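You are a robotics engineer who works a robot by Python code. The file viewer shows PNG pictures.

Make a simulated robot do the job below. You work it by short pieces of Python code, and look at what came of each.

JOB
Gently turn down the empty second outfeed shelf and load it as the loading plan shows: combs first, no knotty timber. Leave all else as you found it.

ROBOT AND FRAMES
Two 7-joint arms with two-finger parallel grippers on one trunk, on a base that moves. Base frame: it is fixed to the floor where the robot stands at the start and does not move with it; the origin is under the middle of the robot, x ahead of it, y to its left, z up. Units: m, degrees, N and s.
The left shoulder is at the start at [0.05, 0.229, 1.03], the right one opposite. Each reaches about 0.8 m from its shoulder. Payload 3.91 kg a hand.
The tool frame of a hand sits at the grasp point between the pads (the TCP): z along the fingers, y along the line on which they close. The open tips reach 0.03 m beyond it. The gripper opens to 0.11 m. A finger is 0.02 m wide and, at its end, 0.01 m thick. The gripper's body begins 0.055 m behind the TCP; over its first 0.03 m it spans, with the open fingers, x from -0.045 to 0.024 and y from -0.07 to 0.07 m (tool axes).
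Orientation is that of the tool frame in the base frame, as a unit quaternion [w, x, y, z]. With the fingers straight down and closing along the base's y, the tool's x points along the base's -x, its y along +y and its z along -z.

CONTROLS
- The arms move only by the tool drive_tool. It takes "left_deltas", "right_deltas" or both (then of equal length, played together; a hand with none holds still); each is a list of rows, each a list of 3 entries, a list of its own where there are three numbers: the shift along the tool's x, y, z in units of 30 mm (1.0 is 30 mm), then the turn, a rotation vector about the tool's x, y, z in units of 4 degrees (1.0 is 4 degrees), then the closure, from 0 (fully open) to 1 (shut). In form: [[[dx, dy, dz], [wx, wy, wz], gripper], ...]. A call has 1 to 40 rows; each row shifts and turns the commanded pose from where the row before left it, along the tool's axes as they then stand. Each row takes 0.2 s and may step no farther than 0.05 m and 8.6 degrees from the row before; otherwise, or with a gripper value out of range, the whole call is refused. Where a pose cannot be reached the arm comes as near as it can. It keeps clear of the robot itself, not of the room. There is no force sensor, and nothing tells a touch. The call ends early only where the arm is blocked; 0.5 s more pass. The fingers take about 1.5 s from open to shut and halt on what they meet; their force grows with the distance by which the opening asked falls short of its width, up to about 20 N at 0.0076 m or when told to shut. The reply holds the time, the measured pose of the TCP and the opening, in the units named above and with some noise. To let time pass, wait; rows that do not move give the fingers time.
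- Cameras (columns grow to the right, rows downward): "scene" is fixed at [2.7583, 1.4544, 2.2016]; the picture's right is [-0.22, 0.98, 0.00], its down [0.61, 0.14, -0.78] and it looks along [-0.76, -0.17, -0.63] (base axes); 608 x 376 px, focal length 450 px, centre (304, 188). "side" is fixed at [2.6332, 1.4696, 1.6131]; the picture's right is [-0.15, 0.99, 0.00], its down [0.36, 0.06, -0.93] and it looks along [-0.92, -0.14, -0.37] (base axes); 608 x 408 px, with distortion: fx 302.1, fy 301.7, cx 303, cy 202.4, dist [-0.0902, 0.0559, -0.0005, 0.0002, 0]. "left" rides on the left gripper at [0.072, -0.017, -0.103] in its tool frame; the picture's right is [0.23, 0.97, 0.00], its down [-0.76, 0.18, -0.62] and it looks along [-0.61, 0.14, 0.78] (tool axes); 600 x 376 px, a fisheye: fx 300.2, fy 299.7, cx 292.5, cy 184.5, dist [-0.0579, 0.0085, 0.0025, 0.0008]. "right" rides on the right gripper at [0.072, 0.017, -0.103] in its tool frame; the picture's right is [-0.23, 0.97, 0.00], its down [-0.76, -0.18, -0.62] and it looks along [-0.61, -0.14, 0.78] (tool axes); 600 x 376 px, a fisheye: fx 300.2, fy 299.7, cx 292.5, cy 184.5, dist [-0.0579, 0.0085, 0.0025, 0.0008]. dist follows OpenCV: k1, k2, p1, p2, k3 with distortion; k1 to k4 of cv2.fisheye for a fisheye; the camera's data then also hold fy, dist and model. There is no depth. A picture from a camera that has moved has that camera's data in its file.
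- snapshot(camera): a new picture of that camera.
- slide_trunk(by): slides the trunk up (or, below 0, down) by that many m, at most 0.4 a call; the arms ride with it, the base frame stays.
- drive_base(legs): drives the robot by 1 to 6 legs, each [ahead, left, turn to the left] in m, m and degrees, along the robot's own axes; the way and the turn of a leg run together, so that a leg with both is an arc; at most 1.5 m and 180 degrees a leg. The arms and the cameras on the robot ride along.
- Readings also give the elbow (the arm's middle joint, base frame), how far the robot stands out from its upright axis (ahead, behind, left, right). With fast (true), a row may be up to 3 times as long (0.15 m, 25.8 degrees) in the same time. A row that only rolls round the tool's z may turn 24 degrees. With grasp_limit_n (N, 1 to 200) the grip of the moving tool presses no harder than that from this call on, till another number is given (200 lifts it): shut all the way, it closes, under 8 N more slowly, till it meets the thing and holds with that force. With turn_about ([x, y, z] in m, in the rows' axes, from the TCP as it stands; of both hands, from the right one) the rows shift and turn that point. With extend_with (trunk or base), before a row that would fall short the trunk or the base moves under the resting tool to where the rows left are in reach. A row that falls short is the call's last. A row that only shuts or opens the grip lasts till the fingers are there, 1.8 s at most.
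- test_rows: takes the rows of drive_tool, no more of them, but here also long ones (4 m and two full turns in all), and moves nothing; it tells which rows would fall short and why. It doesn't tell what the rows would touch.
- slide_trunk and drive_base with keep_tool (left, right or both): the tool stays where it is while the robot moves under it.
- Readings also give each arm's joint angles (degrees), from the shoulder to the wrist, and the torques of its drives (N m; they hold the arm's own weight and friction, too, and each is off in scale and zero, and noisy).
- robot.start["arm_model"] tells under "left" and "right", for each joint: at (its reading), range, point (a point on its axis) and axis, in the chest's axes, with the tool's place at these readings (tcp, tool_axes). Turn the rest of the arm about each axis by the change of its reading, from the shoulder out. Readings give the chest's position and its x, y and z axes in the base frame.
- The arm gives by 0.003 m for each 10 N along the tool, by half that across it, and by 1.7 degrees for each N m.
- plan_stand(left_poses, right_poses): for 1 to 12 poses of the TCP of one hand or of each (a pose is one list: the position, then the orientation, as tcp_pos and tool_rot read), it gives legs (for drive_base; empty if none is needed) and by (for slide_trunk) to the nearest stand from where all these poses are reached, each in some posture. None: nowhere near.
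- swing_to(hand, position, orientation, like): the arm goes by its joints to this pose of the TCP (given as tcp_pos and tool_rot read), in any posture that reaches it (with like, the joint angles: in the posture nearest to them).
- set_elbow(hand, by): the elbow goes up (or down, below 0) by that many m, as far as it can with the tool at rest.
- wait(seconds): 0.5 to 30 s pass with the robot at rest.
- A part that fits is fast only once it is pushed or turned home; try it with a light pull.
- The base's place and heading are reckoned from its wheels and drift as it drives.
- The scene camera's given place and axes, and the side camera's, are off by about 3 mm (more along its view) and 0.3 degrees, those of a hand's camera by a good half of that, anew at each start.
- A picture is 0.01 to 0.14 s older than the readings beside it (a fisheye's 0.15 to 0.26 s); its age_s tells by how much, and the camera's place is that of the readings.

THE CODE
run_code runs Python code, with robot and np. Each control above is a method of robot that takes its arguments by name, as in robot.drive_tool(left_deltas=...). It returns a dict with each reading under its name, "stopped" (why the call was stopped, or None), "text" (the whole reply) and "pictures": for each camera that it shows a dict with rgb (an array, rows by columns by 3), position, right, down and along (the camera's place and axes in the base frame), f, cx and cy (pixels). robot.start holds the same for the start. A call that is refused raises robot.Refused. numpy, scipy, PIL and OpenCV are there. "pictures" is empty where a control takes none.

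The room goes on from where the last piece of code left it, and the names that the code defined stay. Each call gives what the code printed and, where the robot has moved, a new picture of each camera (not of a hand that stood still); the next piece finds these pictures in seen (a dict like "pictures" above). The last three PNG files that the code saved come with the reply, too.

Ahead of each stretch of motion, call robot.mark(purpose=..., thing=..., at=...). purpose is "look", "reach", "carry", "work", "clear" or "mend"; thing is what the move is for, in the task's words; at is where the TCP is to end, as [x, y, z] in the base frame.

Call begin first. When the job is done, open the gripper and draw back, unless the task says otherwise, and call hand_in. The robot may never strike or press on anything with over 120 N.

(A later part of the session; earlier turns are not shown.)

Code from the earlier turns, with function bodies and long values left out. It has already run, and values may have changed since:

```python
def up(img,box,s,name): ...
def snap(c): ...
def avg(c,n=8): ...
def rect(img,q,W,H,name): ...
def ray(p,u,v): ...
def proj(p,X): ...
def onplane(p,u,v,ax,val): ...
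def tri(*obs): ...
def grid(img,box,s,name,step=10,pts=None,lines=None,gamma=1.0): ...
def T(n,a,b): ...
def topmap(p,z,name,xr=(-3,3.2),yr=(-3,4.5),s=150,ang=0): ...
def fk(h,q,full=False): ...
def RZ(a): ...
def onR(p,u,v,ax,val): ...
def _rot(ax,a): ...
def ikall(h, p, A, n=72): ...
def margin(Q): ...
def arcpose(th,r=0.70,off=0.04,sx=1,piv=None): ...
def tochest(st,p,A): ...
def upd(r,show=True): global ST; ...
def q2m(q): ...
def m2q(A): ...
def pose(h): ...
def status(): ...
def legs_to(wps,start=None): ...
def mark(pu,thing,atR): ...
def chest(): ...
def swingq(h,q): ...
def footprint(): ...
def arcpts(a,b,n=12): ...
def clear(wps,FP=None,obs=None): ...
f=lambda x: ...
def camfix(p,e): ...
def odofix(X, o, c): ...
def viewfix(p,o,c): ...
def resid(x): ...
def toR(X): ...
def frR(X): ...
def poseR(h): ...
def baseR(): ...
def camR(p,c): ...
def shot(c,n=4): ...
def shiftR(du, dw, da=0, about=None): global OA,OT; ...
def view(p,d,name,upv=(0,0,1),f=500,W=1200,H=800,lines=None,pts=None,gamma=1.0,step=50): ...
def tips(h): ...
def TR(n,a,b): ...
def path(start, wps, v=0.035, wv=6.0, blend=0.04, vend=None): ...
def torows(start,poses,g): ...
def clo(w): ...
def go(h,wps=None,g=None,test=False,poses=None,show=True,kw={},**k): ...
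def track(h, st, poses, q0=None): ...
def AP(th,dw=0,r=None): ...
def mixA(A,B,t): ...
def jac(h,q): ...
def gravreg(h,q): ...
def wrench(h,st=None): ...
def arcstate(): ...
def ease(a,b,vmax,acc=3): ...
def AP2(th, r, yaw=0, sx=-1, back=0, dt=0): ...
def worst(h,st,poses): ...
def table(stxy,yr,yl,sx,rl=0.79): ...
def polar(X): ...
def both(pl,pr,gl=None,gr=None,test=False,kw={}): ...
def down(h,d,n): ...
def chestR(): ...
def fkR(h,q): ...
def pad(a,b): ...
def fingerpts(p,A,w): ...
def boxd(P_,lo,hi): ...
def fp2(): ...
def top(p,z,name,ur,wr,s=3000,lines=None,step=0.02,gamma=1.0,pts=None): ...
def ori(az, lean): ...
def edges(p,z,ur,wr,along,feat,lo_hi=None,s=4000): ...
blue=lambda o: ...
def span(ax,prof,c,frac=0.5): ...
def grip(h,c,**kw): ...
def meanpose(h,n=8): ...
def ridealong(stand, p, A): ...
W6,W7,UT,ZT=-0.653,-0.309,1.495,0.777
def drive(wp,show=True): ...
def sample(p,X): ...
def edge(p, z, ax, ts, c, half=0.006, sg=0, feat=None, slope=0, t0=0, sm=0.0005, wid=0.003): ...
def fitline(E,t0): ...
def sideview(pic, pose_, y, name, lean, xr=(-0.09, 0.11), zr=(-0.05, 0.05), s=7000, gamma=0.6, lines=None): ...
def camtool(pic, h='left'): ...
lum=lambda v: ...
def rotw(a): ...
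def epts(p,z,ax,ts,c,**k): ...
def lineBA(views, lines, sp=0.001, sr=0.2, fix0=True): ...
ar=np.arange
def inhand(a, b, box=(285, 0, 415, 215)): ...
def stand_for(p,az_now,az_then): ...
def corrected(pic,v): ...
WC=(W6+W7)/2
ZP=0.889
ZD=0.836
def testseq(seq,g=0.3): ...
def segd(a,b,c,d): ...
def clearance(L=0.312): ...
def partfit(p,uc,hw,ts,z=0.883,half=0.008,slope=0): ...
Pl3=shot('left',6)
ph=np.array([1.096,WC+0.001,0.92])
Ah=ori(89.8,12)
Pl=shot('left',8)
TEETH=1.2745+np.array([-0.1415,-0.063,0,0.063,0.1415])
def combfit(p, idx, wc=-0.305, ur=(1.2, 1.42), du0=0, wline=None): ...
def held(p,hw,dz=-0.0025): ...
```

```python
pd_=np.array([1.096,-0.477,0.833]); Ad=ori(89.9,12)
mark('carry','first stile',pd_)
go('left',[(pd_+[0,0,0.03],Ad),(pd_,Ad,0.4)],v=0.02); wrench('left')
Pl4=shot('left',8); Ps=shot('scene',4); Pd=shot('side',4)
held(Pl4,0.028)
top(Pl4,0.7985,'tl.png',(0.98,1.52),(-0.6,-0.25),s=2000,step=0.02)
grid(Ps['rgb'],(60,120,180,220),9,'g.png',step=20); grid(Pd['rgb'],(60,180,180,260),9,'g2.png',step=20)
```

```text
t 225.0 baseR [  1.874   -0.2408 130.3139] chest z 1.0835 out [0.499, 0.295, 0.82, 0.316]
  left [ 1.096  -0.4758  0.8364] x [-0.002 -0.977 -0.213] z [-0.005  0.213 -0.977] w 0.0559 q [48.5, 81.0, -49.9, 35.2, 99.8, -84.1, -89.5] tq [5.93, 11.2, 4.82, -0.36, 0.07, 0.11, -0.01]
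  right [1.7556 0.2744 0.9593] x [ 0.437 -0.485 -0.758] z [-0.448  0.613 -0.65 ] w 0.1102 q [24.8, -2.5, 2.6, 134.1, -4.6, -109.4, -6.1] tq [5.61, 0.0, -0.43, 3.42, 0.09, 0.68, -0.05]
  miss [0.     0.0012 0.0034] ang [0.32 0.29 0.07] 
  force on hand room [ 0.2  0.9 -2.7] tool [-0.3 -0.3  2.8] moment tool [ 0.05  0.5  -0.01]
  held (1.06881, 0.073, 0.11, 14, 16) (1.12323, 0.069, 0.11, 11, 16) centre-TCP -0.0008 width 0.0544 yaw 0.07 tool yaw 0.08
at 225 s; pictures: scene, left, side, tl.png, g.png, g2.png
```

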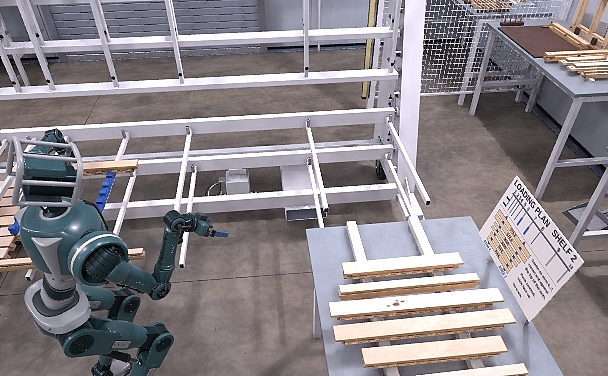

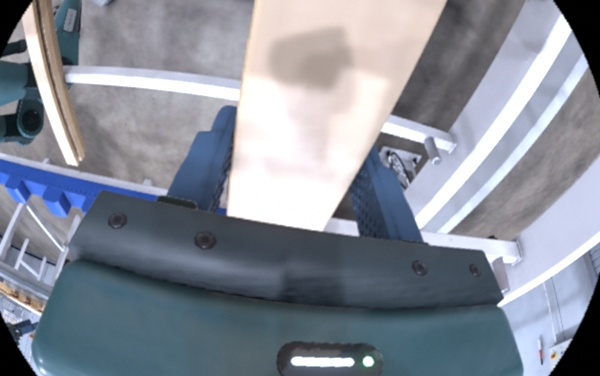

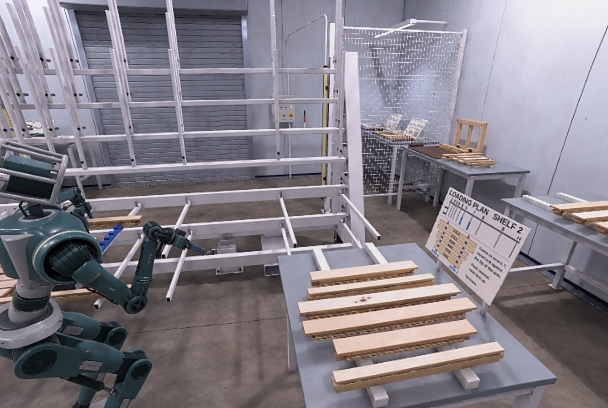

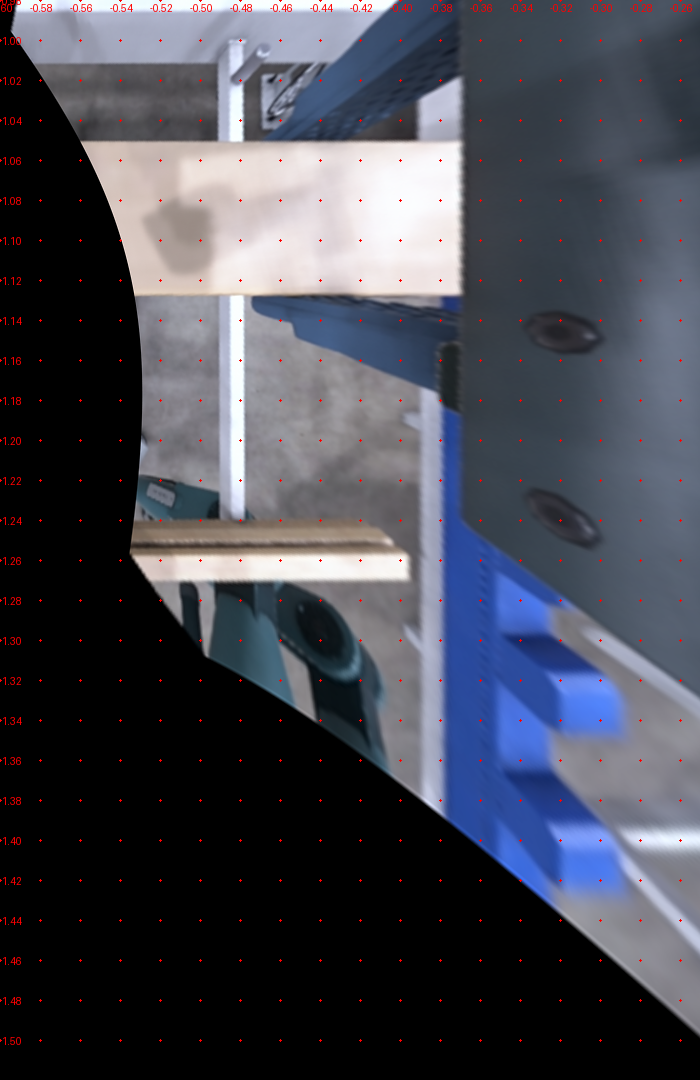

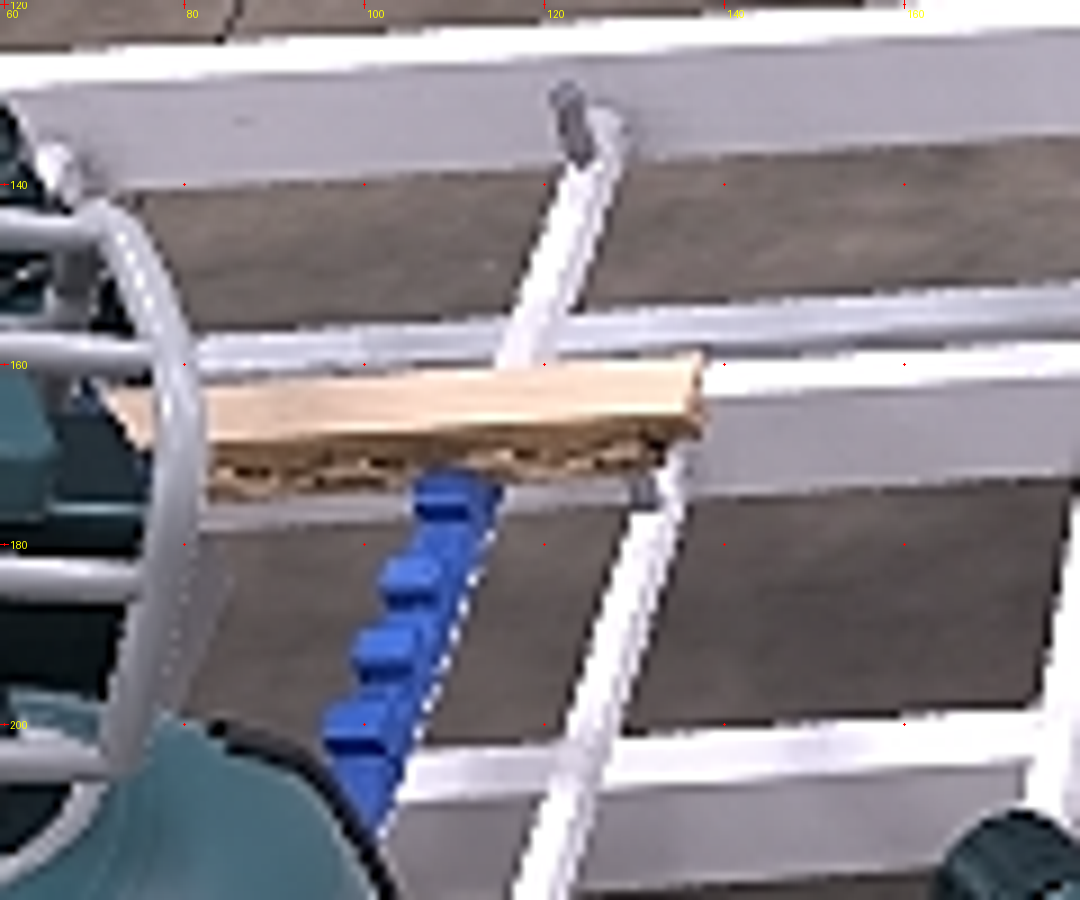

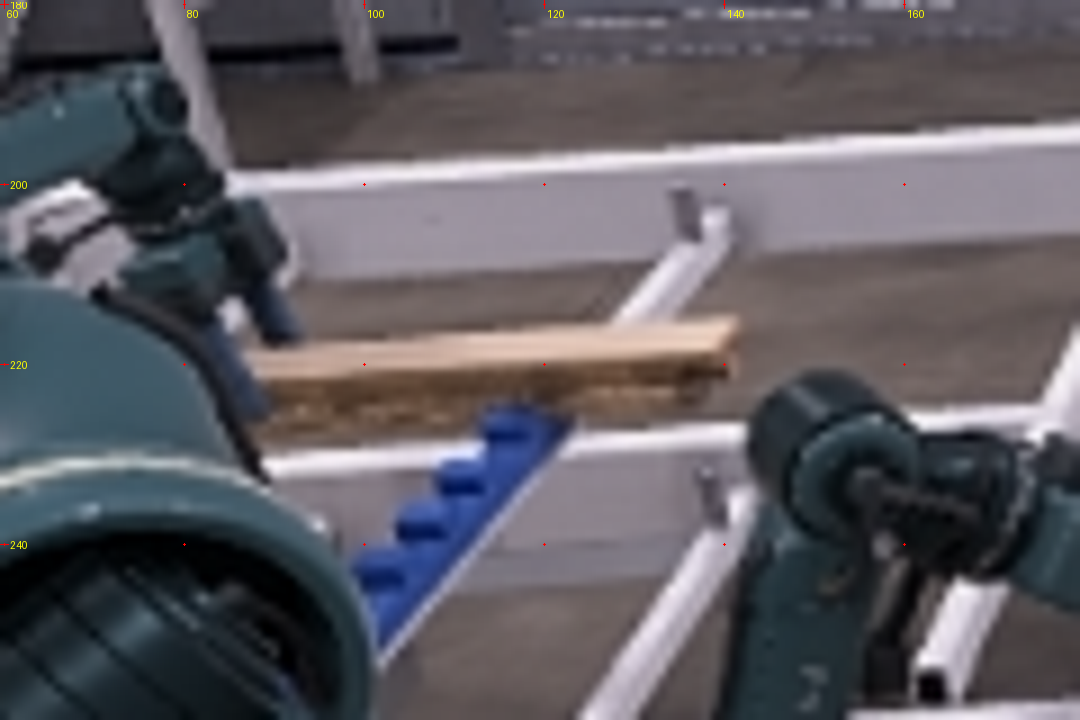

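```python
Ps=shot('scene',4); Pd=shot('side',4)
grid(Ps['rgb'],(460,160,600,340),5,'g.png',step=20); grid(Pd['rgb'],(410,175,550,330),6,'g2.png',step=20)
SP=(2.22,0.33,72); SD=(1.92,-0.22,135); A=ori(90,12)
b=tuple(baseR()); p0,A0=poseR('left')
seq=[(b,p0+[0,0,0.07],A0),(SP,(2.2315,0.985,0.99),ori(90,18)),(SP,(2.2315,0.995,ZP),A),(SP,(2.2315,0.99,0.97),A),(SD,(1.1745,WC,0.97),A),(SD,(1.1745,WC,ZD),A),(SD,(1.1745,WC,0.93),A)]
testseq(seq)
for a,b_ in ((b,SP),(SP,SD)): print(np.round(arcpts(a,b_,7),3))
```

```text
7 every row is in reach
[[  1.874  -0.241 130.314]
 [  1.888  -0.126 120.596]
 [  1.921  -0.014 110.877]
 [  1.973   0.09  101.159]
 [  2.041   0.183  91.441]
 [  2.124   0.264  81.722]
 [  2.22    0.33   72.004]]
[[  2.22    0.33   72.   ]
 [  2.13    0.267  82.5  ]
 [  2.054   0.188  93.   ]
 [  1.992   0.097 103.5  ]
 [  1.949  -0.003 114.   ]
 [  1.925  -0.11  124.5  ]
 [  1.92   -0.22  135.   ]]
at 225 s; pictures: scene, side, g.png, g2.png
```

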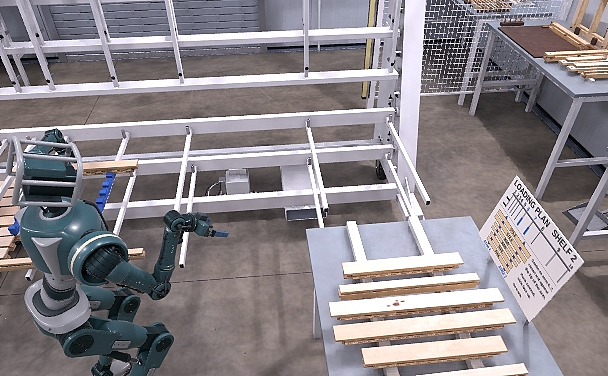

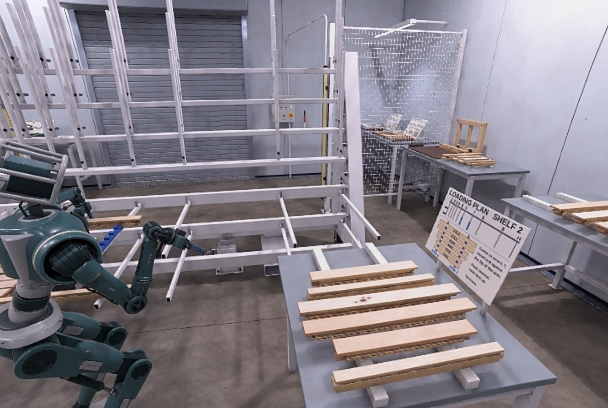

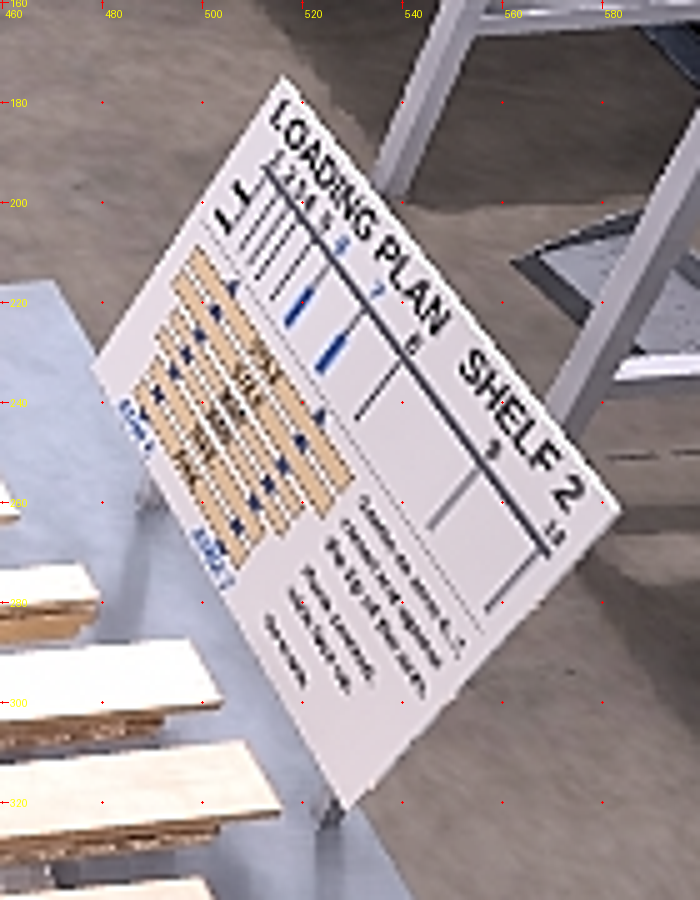

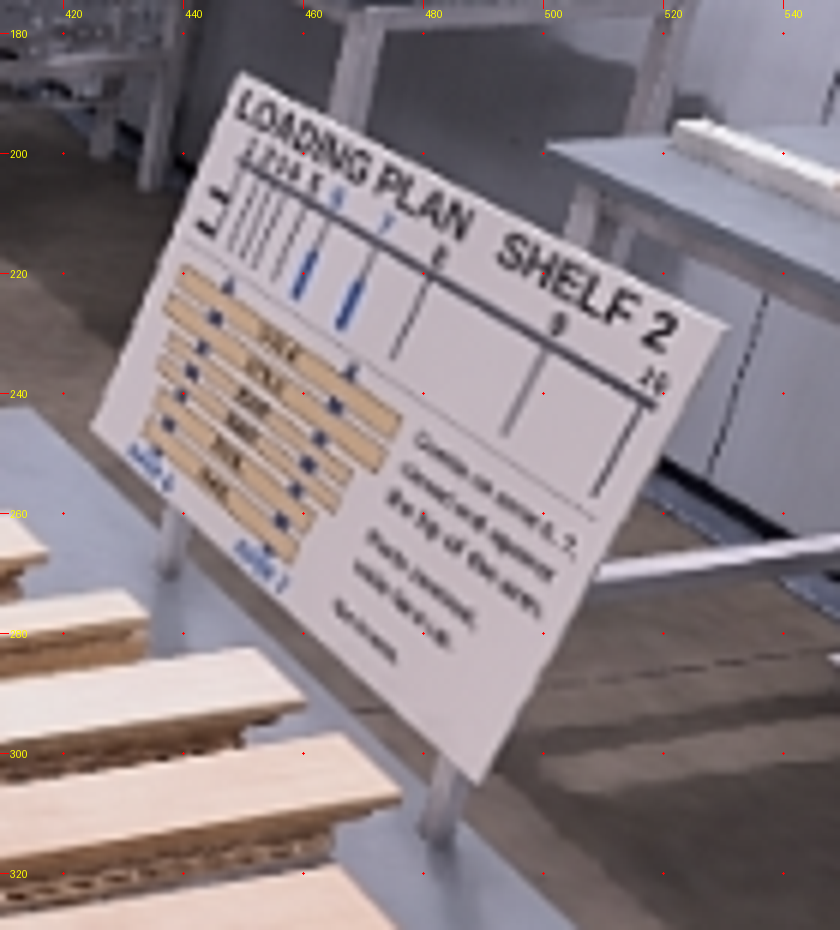

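```python
for a,c in (((477.8,233),(424.3,246)),((529,321.5),(489.7,305)),((516,174.5),(449.3,186)),((584,261.5),(531,229))):
    print(tri((Ps,*a),(Pd,*c)))
ph,Ah=ridealong(SP,np.array([2.2315,0.985,0.99]),ori(90,18))
p0,A0=poseR('left')
mark('clear','first stile',ph)
grip('left',clo(0.078))
go('left',[(p0+[0,0,0.07],A0,0.5),(ph,Ah)],v=0.046,wv=7.5)
clearance()
mark('reach','second stile',[2.2315,0.993,ZP])
drive([SP]); clearance()
Pl=shot('left',6); Ps=shot('scene',6); Pd=shot('side',4)
top(Pl,0.886,'tl.png',(2.05,2.45),(0.92,1.30),s=2600)
grid(Ps['rgb'],(0,140,160,250),7,'g.png',step=20)
```

```text
(array([1.8539, 1.3335, 0.9028]), [0.0014, 0.0014])
(array([2.277 , 1.3346, 0.9053]), [0.0006, 0.0006])
(array([1.8605, 1.402 , 1.2004]), [0.0006, 0.0006])
(array([2.2769, 1.4089, 1.194 ]), [0.0003, 0.0003])
  grip 0.0782
t 231.1 baseR [  1.874   -0.2408 130.3139] chest z 1.0876 out [0.657, 0.295, 0.404, 0.316]
  left [1.324  0.1119 0.9904] x [ 0.808 -0.498 -0.315] z [-0.271  0.16  -0.949] w 0.0782 q [81.2, 21.9, -56.5, 68.0, 53.6, -103.7, 52.2] tq [15.14, -0.53, 5.78, 1.58, -0.18, 0.18, -0.04]
  right [1.7557 0.2744 0.9591] x [ 0.437 -0.485 -0.758] z [-0.448  0.613 -0.65 ] w 0.1102 q [24.0, -2.5, 2.6, 134.1, -4.6, -108.6, -6.0] tq [6.55, -0.82, -0.13, 3.71, 0.11, 0.5, -0.04]
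  miss [ 0.0013 -0.0012  0.0004] ang [-0.1   0.48  0.15] 
  elbow [ 1.398 -0.194  1.05 ] forearm-part 0.158 upper-part 0.230
t 235.9 baseR [ 2.2257  0.3273 72.4139] chest z 1.0874 out [0.657, 0.295, 0.404, 0.316]
  left [2.2355 0.9784 0.9898] x [ 0.008 -0.949 -0.314] z [-0.006  0.314 -0.949] w 0.0782 q [81.2, 21.9, -56.4, 67.9, 53.6, -103.7, 52.1] tq [14.59, -0.22, 5.76, 1.81, -0.11, 0.24, 0.03]
  right [2.6016 0.6964 0.9606] x [-0.18  -0.63  -0.756] z [ 0.284  0.702 -0.653] w 0.1102 q [24.1, -2.5, 2.6, 134.1, -4.6, -108.6, -6.0] tq [6.24, -0.01, -0.49, 3.48, -0.02, 0.62, 0.0]
  elbow [2.018 0.75  1.053] forearm-part 0.159 upper-part 0.229
at 236 s; pictures: scene, right, left, side, tl.png, g.png
```

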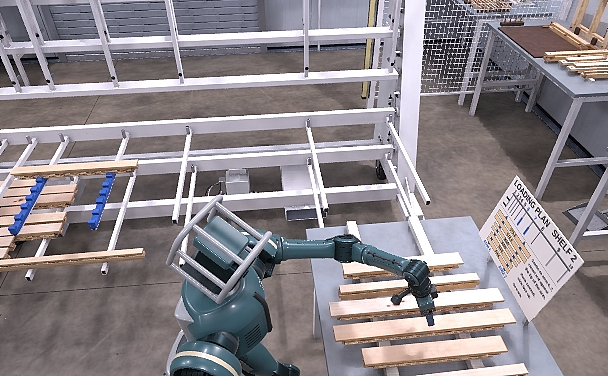

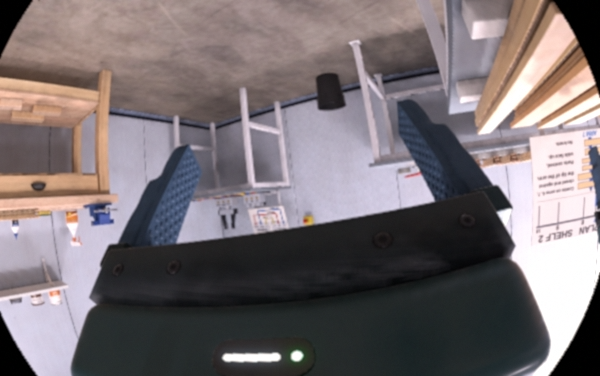

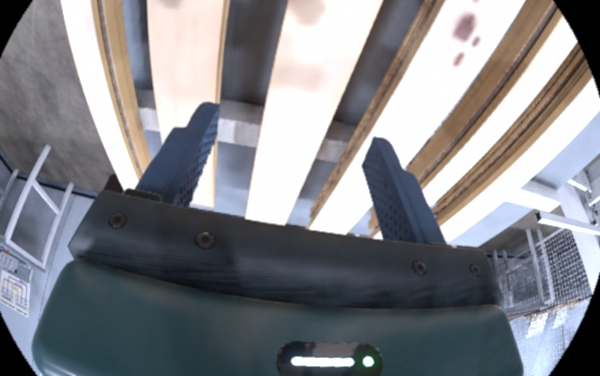

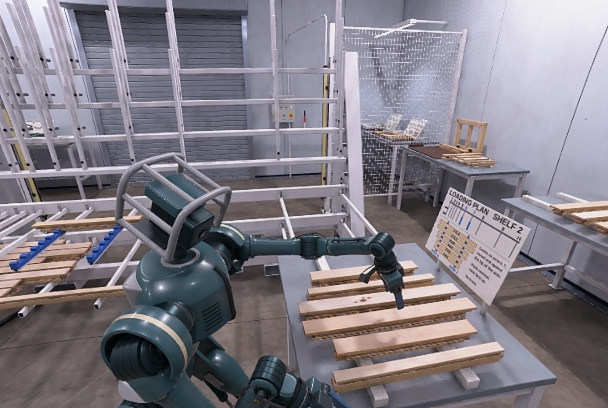

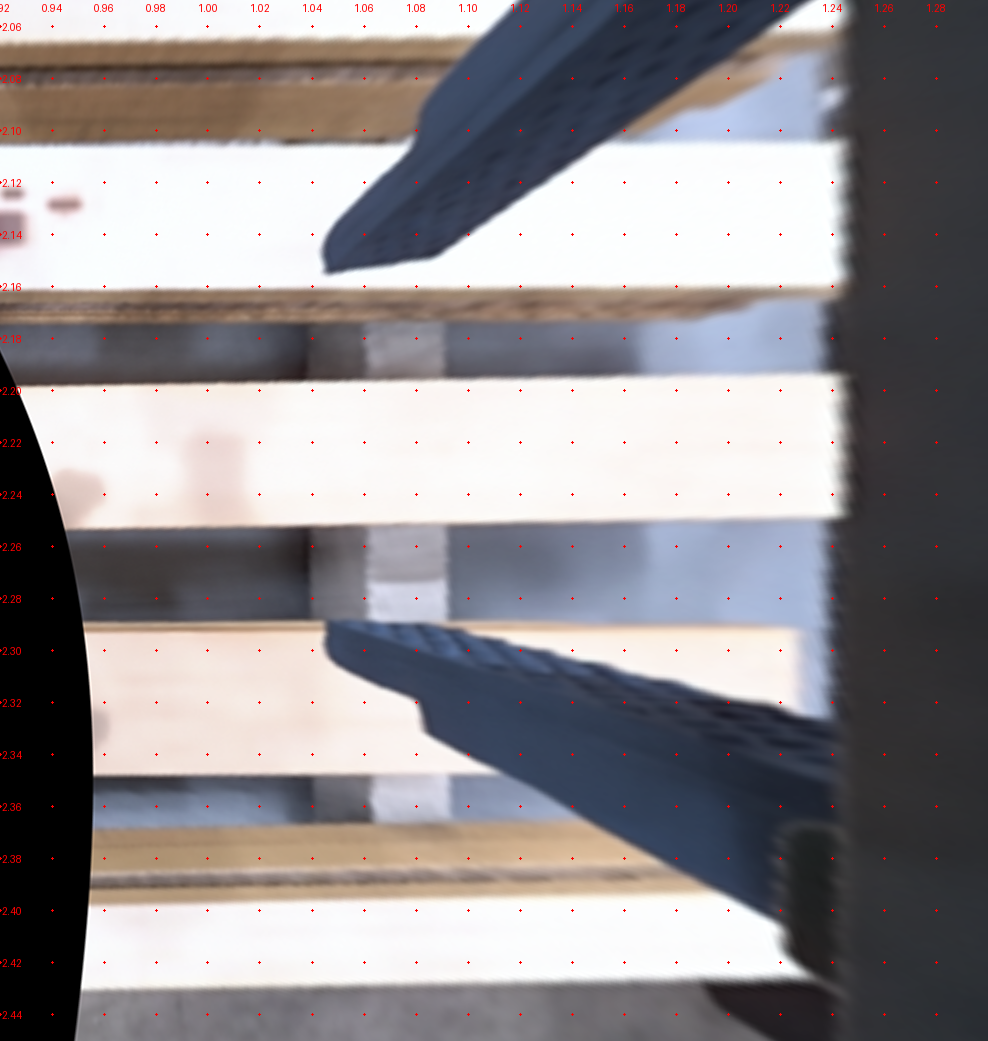

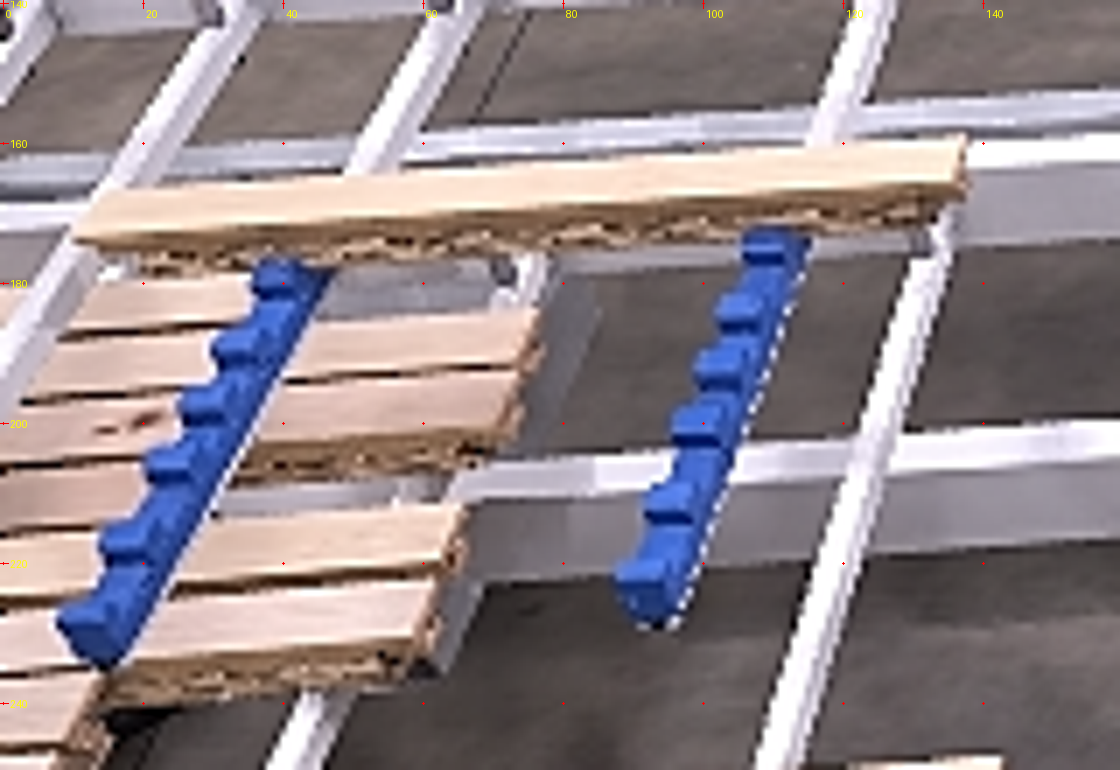

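```python
top(Ps,0.8315,'ts.png',(1.0,1.6),(-0.9,-0.1),s=1400,step=0.05,lines=[[(1.068,WC-.312),(1.068,WC+.312),(1.124,WC+.312),(1.124,WC-.312),(1.068,WC-.312)]])
def tablefit(p,uc,hw,uguess,gaps,wr=(0.98,1.22),z=0.886):
    c,wd,yaw=partfit(p,uguess,hw,ar(wr[0],wr[1],0.01),z=z,half=0.007)
    ts=np.concatenate([ar(a,b,0.002) for a,b in gaps])
    e1=fitline(edge(p,0.8345,0,ts,1.115,half=0.012,sg=1,wid=0.001),c); e2=fitline(edge(p,0.8345,0,ts,1.155,half=0.012,sg=-1,wid=0.001),c)
    print('  batten',e1,e2); return c,yaw,(e1[0]+e2[0])/2-0.14
c,yaw,wc=tablefit(Pl,2.2315,0.028,2.2245,[(2.155,2.175),(2.285,2.298)])
print(c,yaw,wc)
top(Pl,0.8345,'tl.png',(2.1,2.42),(1.02,1.25),s=3400,step=0.01)
```

```text
(2.19735, -0.909, 0.08, 24, 24) (2.2526, -0.93, 0.13, 23, 24) centre 2.2250 width 0.0553 yaw -0.92
  batten (1.11418, 0.487, 0.54, 18, 18) (1.1531, 0.684, 0.39, 17, 18)
2.224975 -0.9195 0.99364
at 236 s; pictures: ts.png, tl.png
```

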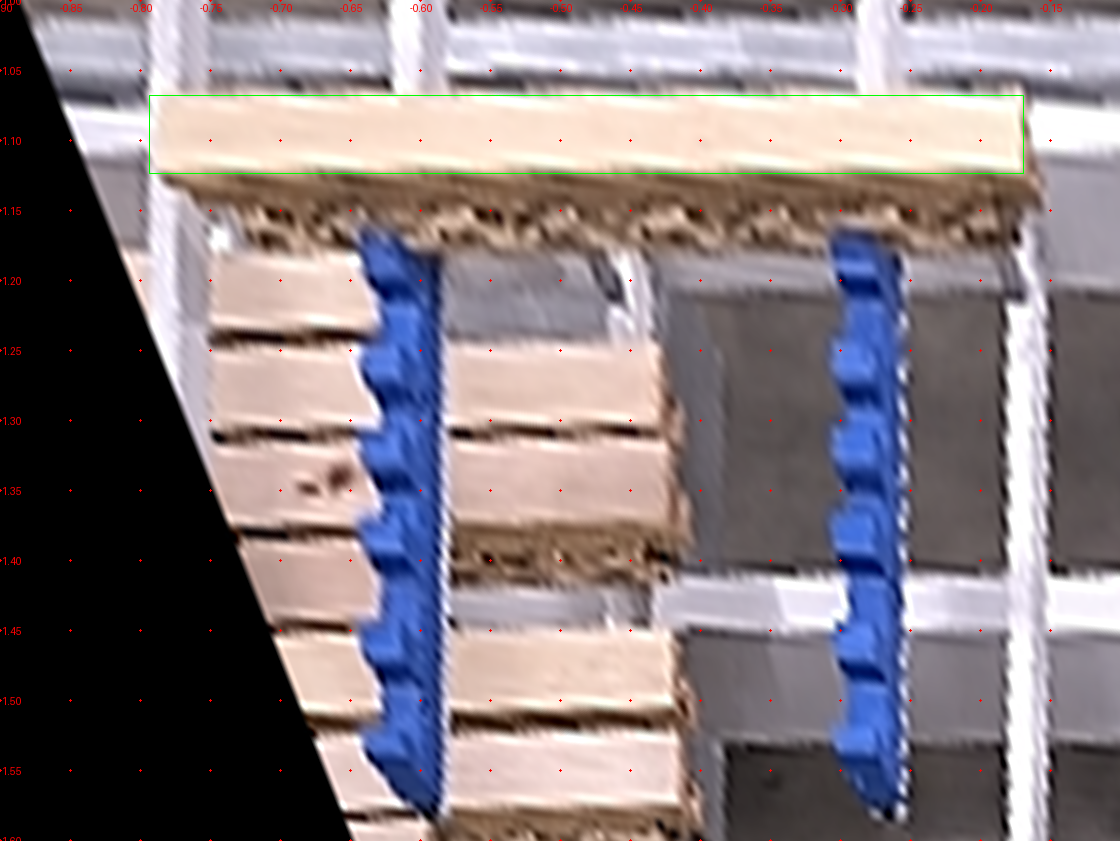

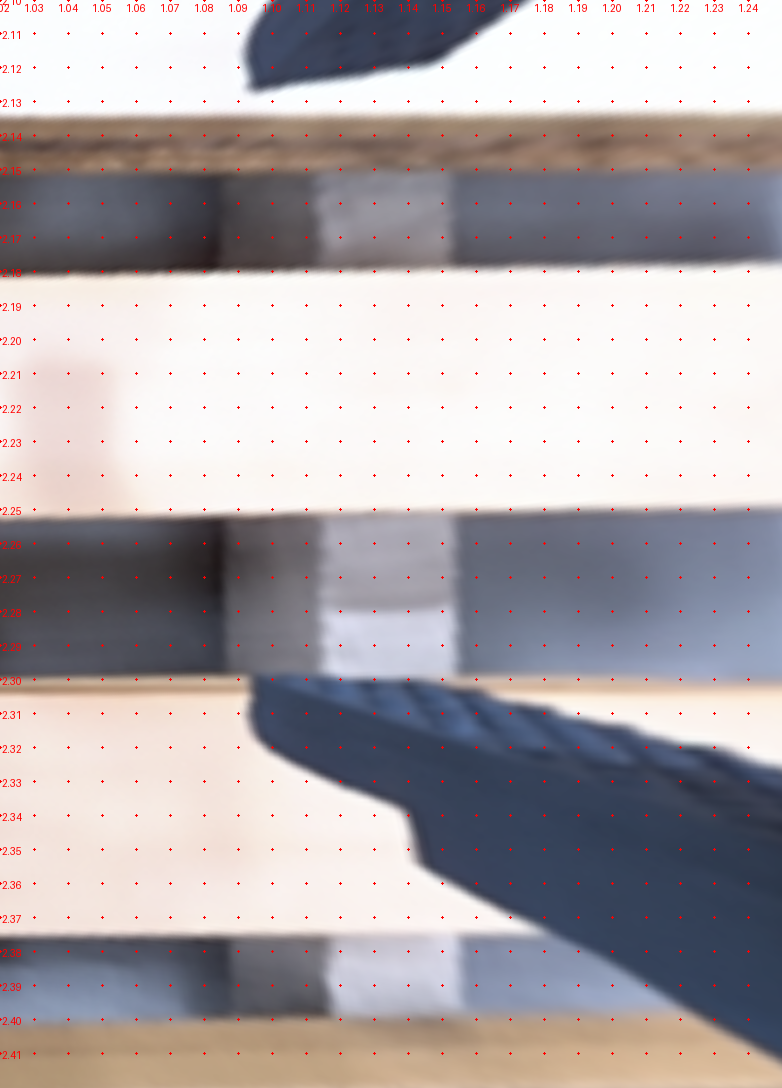

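```python
shiftR(2.2315-c,0.995-wc,-0.53,about=(c,wc))
def pick(name,u,yaw,lean=12,z=ZP):
    Ag=ori(90-yaw,lean); pg=np.array([u,0.9945,z])
    mark('reach',name,pg)
    go('left',[(pg+[0,0,0.045],Ag),(pg,Ag,0.6)],v=0.03)
    clearance(); P=shot('left',3); grip('left',1.0); status(); return P
Pg=pick('second stile',2.2315,-0.39)
Pl=shot('left',4)
held(Pl,0.028)
top(Pg,0.886,'tl.png',(2.14,2.33),(0.92,1.08),s=4500,step=0.01)
p0,A0=poseR('left'); ZG=p0[2]
SD=(1.92,-0.22,135)
ph,Ah=ridealong(SD,np.array([1.1745,WC,0.965]),ori(90,12)); print(ph,Ah)
wp=[(p0+[0,-0.003,0.025],A0,0.35),(p0+[0,-0.015,0.09],A0,0.7),(ph,Ah)]
ps=path((p0,A0),wp,v=0.044,wv=6)
for p,A in ps:
    d=np.cross(A[:,1],[0,0,1.]); d/=np.linalg.norm(d); print(p.round(3),(p+.312*d).round(3),(p-.312*d).round(3))
go('left',wp,v=0.044,wv=6,test=True)
```

```text
t 238.4 baseR [ 2.2262  0.3288 71.8839] chest z 1.0874 out [0.67, 0.295, 0.399, 0.316]
  left [2.2305 0.9938 0.8893] x [ 0.005 -0.978 -0.209] z [ 0.003  0.209 -0.978] w 0.0782 q [72.9, 21.1, -56.6, 59.7, 52.9, -95.6, 47.4] tq [14.78, 0.26, 5.52, 2.53, -0.05, 0.2, -0.05]
  right [2.6058 0.6944 0.9605] x [-0.185 -0.628 -0.756] z [ 0.289  0.701 -0.652] w 0.1102 q [24.1, -2.5, 2.6, 134.1, -4.6, -108.6, -6.0] tq [6.36, -0.04, -0.59, 3.88, 0.0, 0.58, -0.05]
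  miss [-0.001  -0.0007  0.0003] ang [ 0.08 -0.25 -0.17] 
  elbow [2.02  0.742 1.01 ] forearm-part 0.178 upper-part 0.243
  grip 0.056
t 239.6 baseR [ 2.2262  0.3288 71.8839] chest z 1.0874 out [0.67, 0.295, 0.398, 0.316]
  left [2.2312 0.9938 0.8877] x [ 0.005 -0.978 -0.207] z [ 0.     0.207 -0.978] w 0.056 q [72.9, 21.0, -56.7, 59.6, 52.8, -95.7, 47.4] tq [16.15, -0.77, 5.35, 2.68, -0.13, 0.07, -0.06]
  right [2.6058 0.6944 0.9605] x [-0.185 -0.628 -0.756] z [ 0.289  0.701 -0.652] w 0.1102 q [24.1, -2.5, 2.6, 134.1, -4.6, -108.6, -6.0] tq [6.19, -0.14, -0.43, 3.41, 0.07, 0.58, -0.01]
  held (2.20311, -0.285, 0.03, 16, 16) (2.25868, -0.414, 0.05, 16, 16) centre-TCP -0.0011 width 0.0556 yaw -0.35 tool yaw -0.14
[1.6563 0.8757 0.965 ] [[-0.8724 -0.4522  0.1854]
 [-0.4423  0.8919  0.094 ]
 [-0.2079  0.     -0.9781]]
[2.231 0.993 0.89 ] [2.23  1.305 0.89 ] [2.233 0.681 0.89 ]
[2.231 0.993 0.898] [2.23  1.305 0.898] [2.233 0.681 0.898]
[2.231 0.99  0.913] [2.23  1.302 0.913] [2.233 0.678 0.913]
[2.231 0.986 0.935] [2.23  1.298 0.935] [2.233 0.674 0.935]
[2.223 0.981 0.957] [2.226 1.293 0.957] [2.22  0.669 0.957]
[2.203 0.975 0.971] [2.218 1.286 0.971] [2.187 0.663 0.971]
[2.17  0.968 0.976] [2.205 1.278 0.976] [2.135 0.658 0.976]
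[2.129 0.96  0.975] [2.188 1.267 0.975] [2.07  0.654 0.975]
[2.088 0.953 0.975] [2.171 1.254 0.975] [2.004 0.652 0.975]
[2.046 0.946 0.974] [2.154 1.239 0.974] [1.939 0.653 0.974]
[2.005 0.938 0.973] [2.135 1.222 0.973] [1.875 0.655 0.973]
[1.964 0.931 0.972] [2.116 1.203 0.972] [1.811 0.659 0.972]
[1.922 0.923 0.971] [2.096 1.183 0.971] [1.749 0.664 0.971]
[1.881 0.916 0.97 ] [2.074 1.161 0.97 ] [1.687 0.671 0.97 ]
[1.84  0.909 0.969] [2.052 1.137 0.969] [1.627 0.68  0.969]
[1.798 0.901 0.968] [2.028 1.112 0.968] [1.568 0.69  0.968]
[1.757 0.894 0.967] [2.003 1.086 0.967] [1.511 0.702 0.967]
[1.716 0.886 0.966] [1.976 1.058 0.966] [1.456 0.714 0.966]
[1.684 0.881 0.966] [1.954 1.036 0.966] [1.413 0.725 0.966]
[1.664 0.877 0.965] [1.94  1.022 0.965] [1.388 0.732 0.965]
[1.656 0.876 0.965] [1.935 1.017 0.965] [1.378 0.735 0.965]
21 rows: every row is in reach
at 240 s; pictures: scene, left, side, tl.png
```

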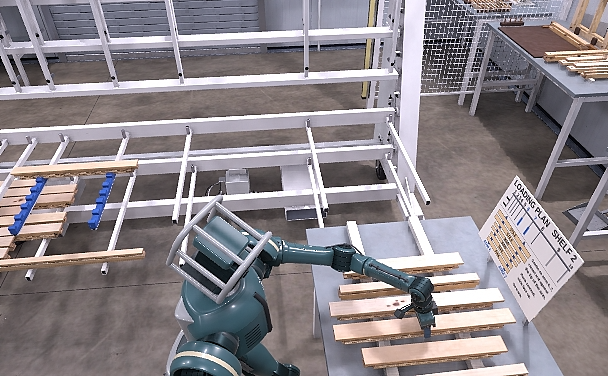

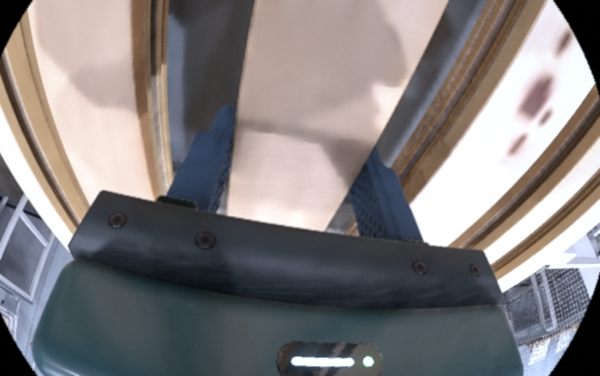

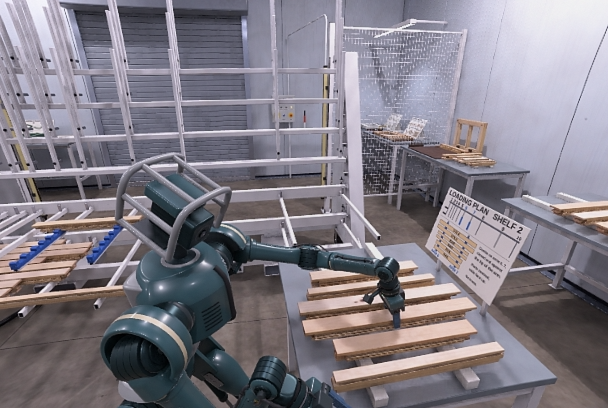

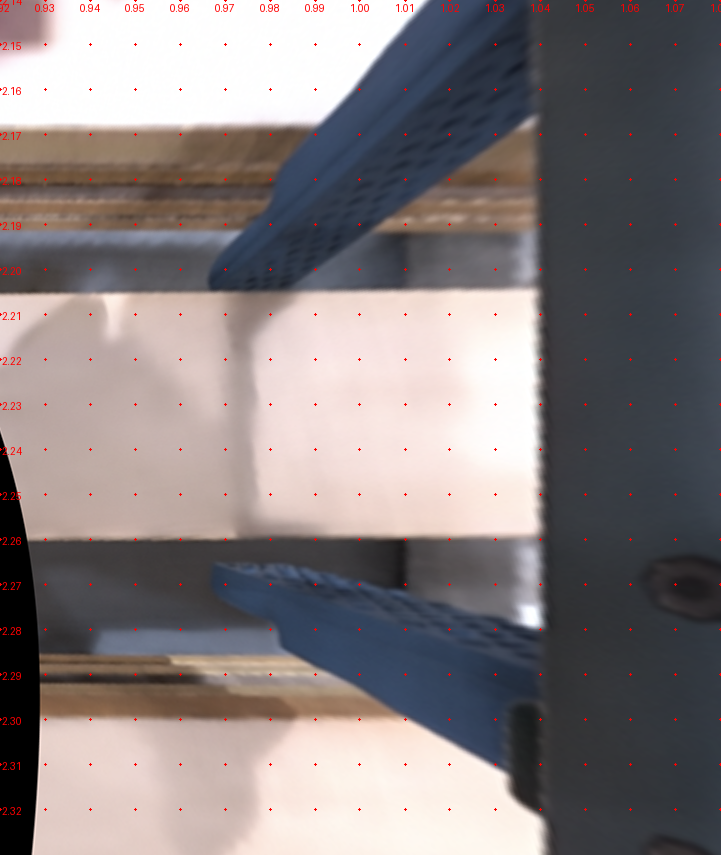

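```python
def armclear(ps,st,L=0.312,q3s=(-65,-55,-45,-35)):
    res={}
    for q3 in q3s:
        m=[]
        for p,A in ps:
            pc,Ac=tochest(st,p,A); Q=ikall('left',pc,Ac,n=180)
            Q=Q[(Q[:,5]<0)&(Q[:,0]>0)]
            if not len(Q): m.append((9,0,0)); continue
            q=Q[np.abs(Q[:,2]-q3).argmin()]; e=q[7:]; w=pc-0.19*Ac[:,2]; S=np.array([.05,.229,0])
            d=np.cross(Ac[:,1],[0,0,1.]); d/=np.linalg.norm(d)
            m.append((min(segd(e,w,pc-L*d,pc+L*d),segd(S,e,pc-L*d,pc+L*d)),q[2],e[2]+st[3]))
        m=np.array(m); k=m[:,0].argmin(); print(q3,'min dist %.3f at row %d, q3 %.0f elbow z %.3f'%(m[k,0],k,m[k,1],m[k,2]))
b=baseR(); armclear(ps,(b[0],b[1],b[2],1.087))
print('first stile, as run'); st=(1.874,-0.2403,130.3,1.085)
armclear(path((np.array([1.2557,0.0571,0.9727]),ori(138.7,12)),[(np.array([1.096,-0.48,0.92]),ori(90,12))],v=0.04),st)
```

```text
-65 min dist 0.104 at row 10, q3 -63 elbow z 1.069
-55 min dist 0.092 at row 11, q3 -56 elbow z 1.062
-45 min dist 0.072 at row 11, q3 -44 elbow z 1.043
-35 min dist 0.051 at row 10, q3 -34 elbow z 1.013
first stile, as run
-65 min dist 0.114 at row 5, q3 -64 elbow z 1.065
-55 min dist 0.095 at row 5, q3 -54 elbow z 1.047
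-45 min dist 0.077 at row 5, q3 -45 elbow z 1.029
-35 min dist 0.054 at row 5, q3 -34 elbow z 1.008
at 240 s; pictures: none, as the robot has not moved
```

```python
ph,Ah=ridealong(SD,np.array([1.1745,WC,0.962]),ori(90,12))
wp=[(p0+[0,-0.003,0.025],A0,0.35),(p0+[0,-0.015,0.084],A0,0.65),(ph,Ah)]
mark('carry','second stile',[1.1745,WC,0.834])
go('left',wp,v=0.044,wv=6); clearance(); wrench('left')
Pl=shot('left',4); held(Pl,0.028) if False else None
p1,A1=poseR('left')
d=np.cross(A1[:,1],[0,0,1.]); d/=np.linalg.norm(d); Pd=shot('side',4)
grid(Pd['rgb'],(230,200,430,320),6,'g.png',step=20,lines=[proj(Pd,np.array([p1+s*.312*d+k*.028*A1[:,1]+[0,0,-.002] for s,k in ((1,1),(1,-1),(-1,-1),(-1,1),(1,1))]))])
```

```text
t 244.3 baseR [ 2.2263  0.3288 71.8839] chest z 1.0873 out [0.499, 0.295, 0.792, 0.315]
  left [1.6556 0.8742 0.9632] x [-0.872 -0.444 -0.208] z [ 0.183  0.099 -0.978] w 0.056 q [63.9, 82.4, -39.2, 46.0, 81.9, -103.6, -82.3] tq [7.33, 7.74, 6.75, 2.03, 0.44, 0.18, -0.03]
  right [2.6054 0.6947 0.9605] x [-0.186 -0.628 -0.756] z [ 0.291  0.7   -0.653] w 0.1102 q [24.1, -2.5, 2.6, 134.1, -4.6, -108.7, -6.0] tq [5.92, 0.03, -0.24, 3.58, 0.09, 0.56, -0.03]
  miss [-0.0007 -0.0015  0.0012] ang [0.26 0.11 0.17] 
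  elbow [1.749 0.593 1.078] forearm-part 0.181 upper-part 0.315
  force on hand room [ 0.3 -0.1 -6.9] tool [ 1.2 -0.2  6.8] moment tool [ 0.    0.57 -0.03]
at 244 s; pictures: scene, left, side, g.png
```

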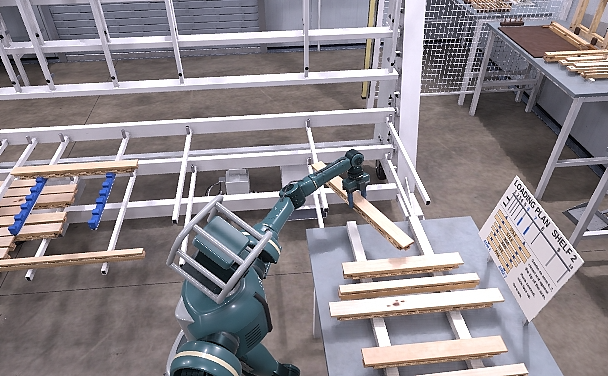

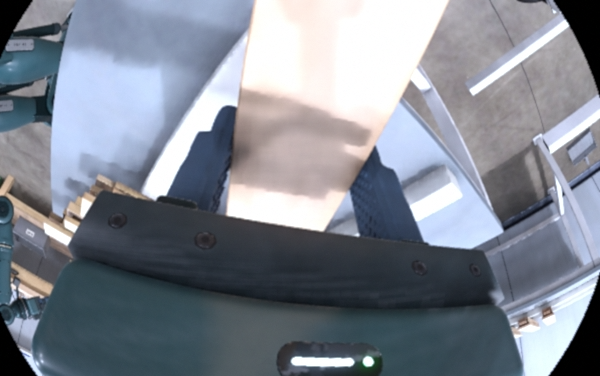

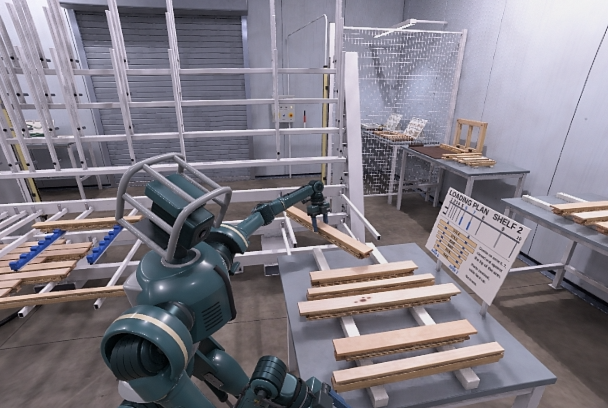

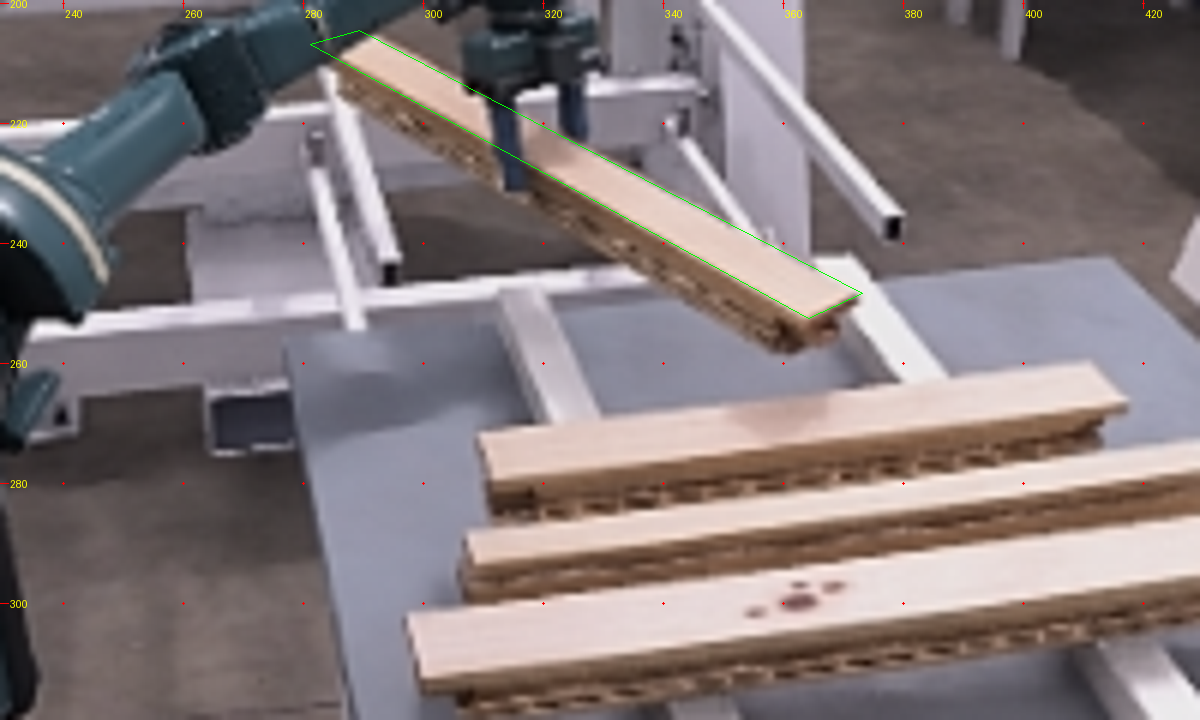

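```python
def sweep(SD,L):
    p,A=poseR('left'); b=baseR(); d=np.cross(A[:,1],[0,0,1.]); d/=np.linalg.norm(d); o=[]
    for s in arcpts(tuple(b),SD,15):
        R=RZ(s[2]-b[2]); o+=[np.array([s[0],s[1],0])+R@(p+k*L*d-[b[0],b[1],0]) for k in (-1,1)]
    o=np.array(o); print('  swept min u %.3f max w %.3f'%(o[:,0].min(),o[:,1].max())); return o[:,0].min()
assert sweep(SD,0.312)>0.95
drive([SD]); clearance()
Pl=shot('left',8)
top(Pl,0.7985,'tl.png',(0.95,1.53),(-0.6,-0.15),s=2000,step=0.02)
held(Pl,0.028,dz=-0.002); print(Pl['position'])
```

```text
swept min u 1.049 max w 1.016
t 248.7 baseR [  1.9237  -0.2105 134.7839] chest z 1.0876 out [0.5, 0.295, 0.791, 0.315]
  left [ 1.1776 -0.4737  0.963 ] x [ 0.005 -0.979 -0.205] z [-0.006  0.205 -0.979] w 0.056 q [63.9, 82.4, -39.2, 46.0, 81.9, -103.6, -82.2] tq [8.37, 8.4, 6.04, 2.26, 0.37, 0.05, 0.04]
  right [1.7655 0.2918 0.9593] x [ 0.478 -0.448 -0.755] z [-0.495  0.573 -0.653] w 0.1102 q [24.1, -2.5, 2.6, 134.1, -4.6, -108.6, -6.0] tq [6.37, -0.37, -0.17, 3.39, 0.16, 0.57, -0.06]
  elbow [ 1.473 -0.519  1.078] forearm-part 0.181 upper-part 0.317
  held (1.145, 0.316, 0.04, 14, 16) (1.20607, 2.334, 0.51, 15, 16) centre-TCP -0.0021 width 0.0611 yaw 1.32 tool yaw -0.42
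[ 1.1958 -0.5651  1.0486]
at 249 s; pictures: scene, right, left, side, tl.png
```

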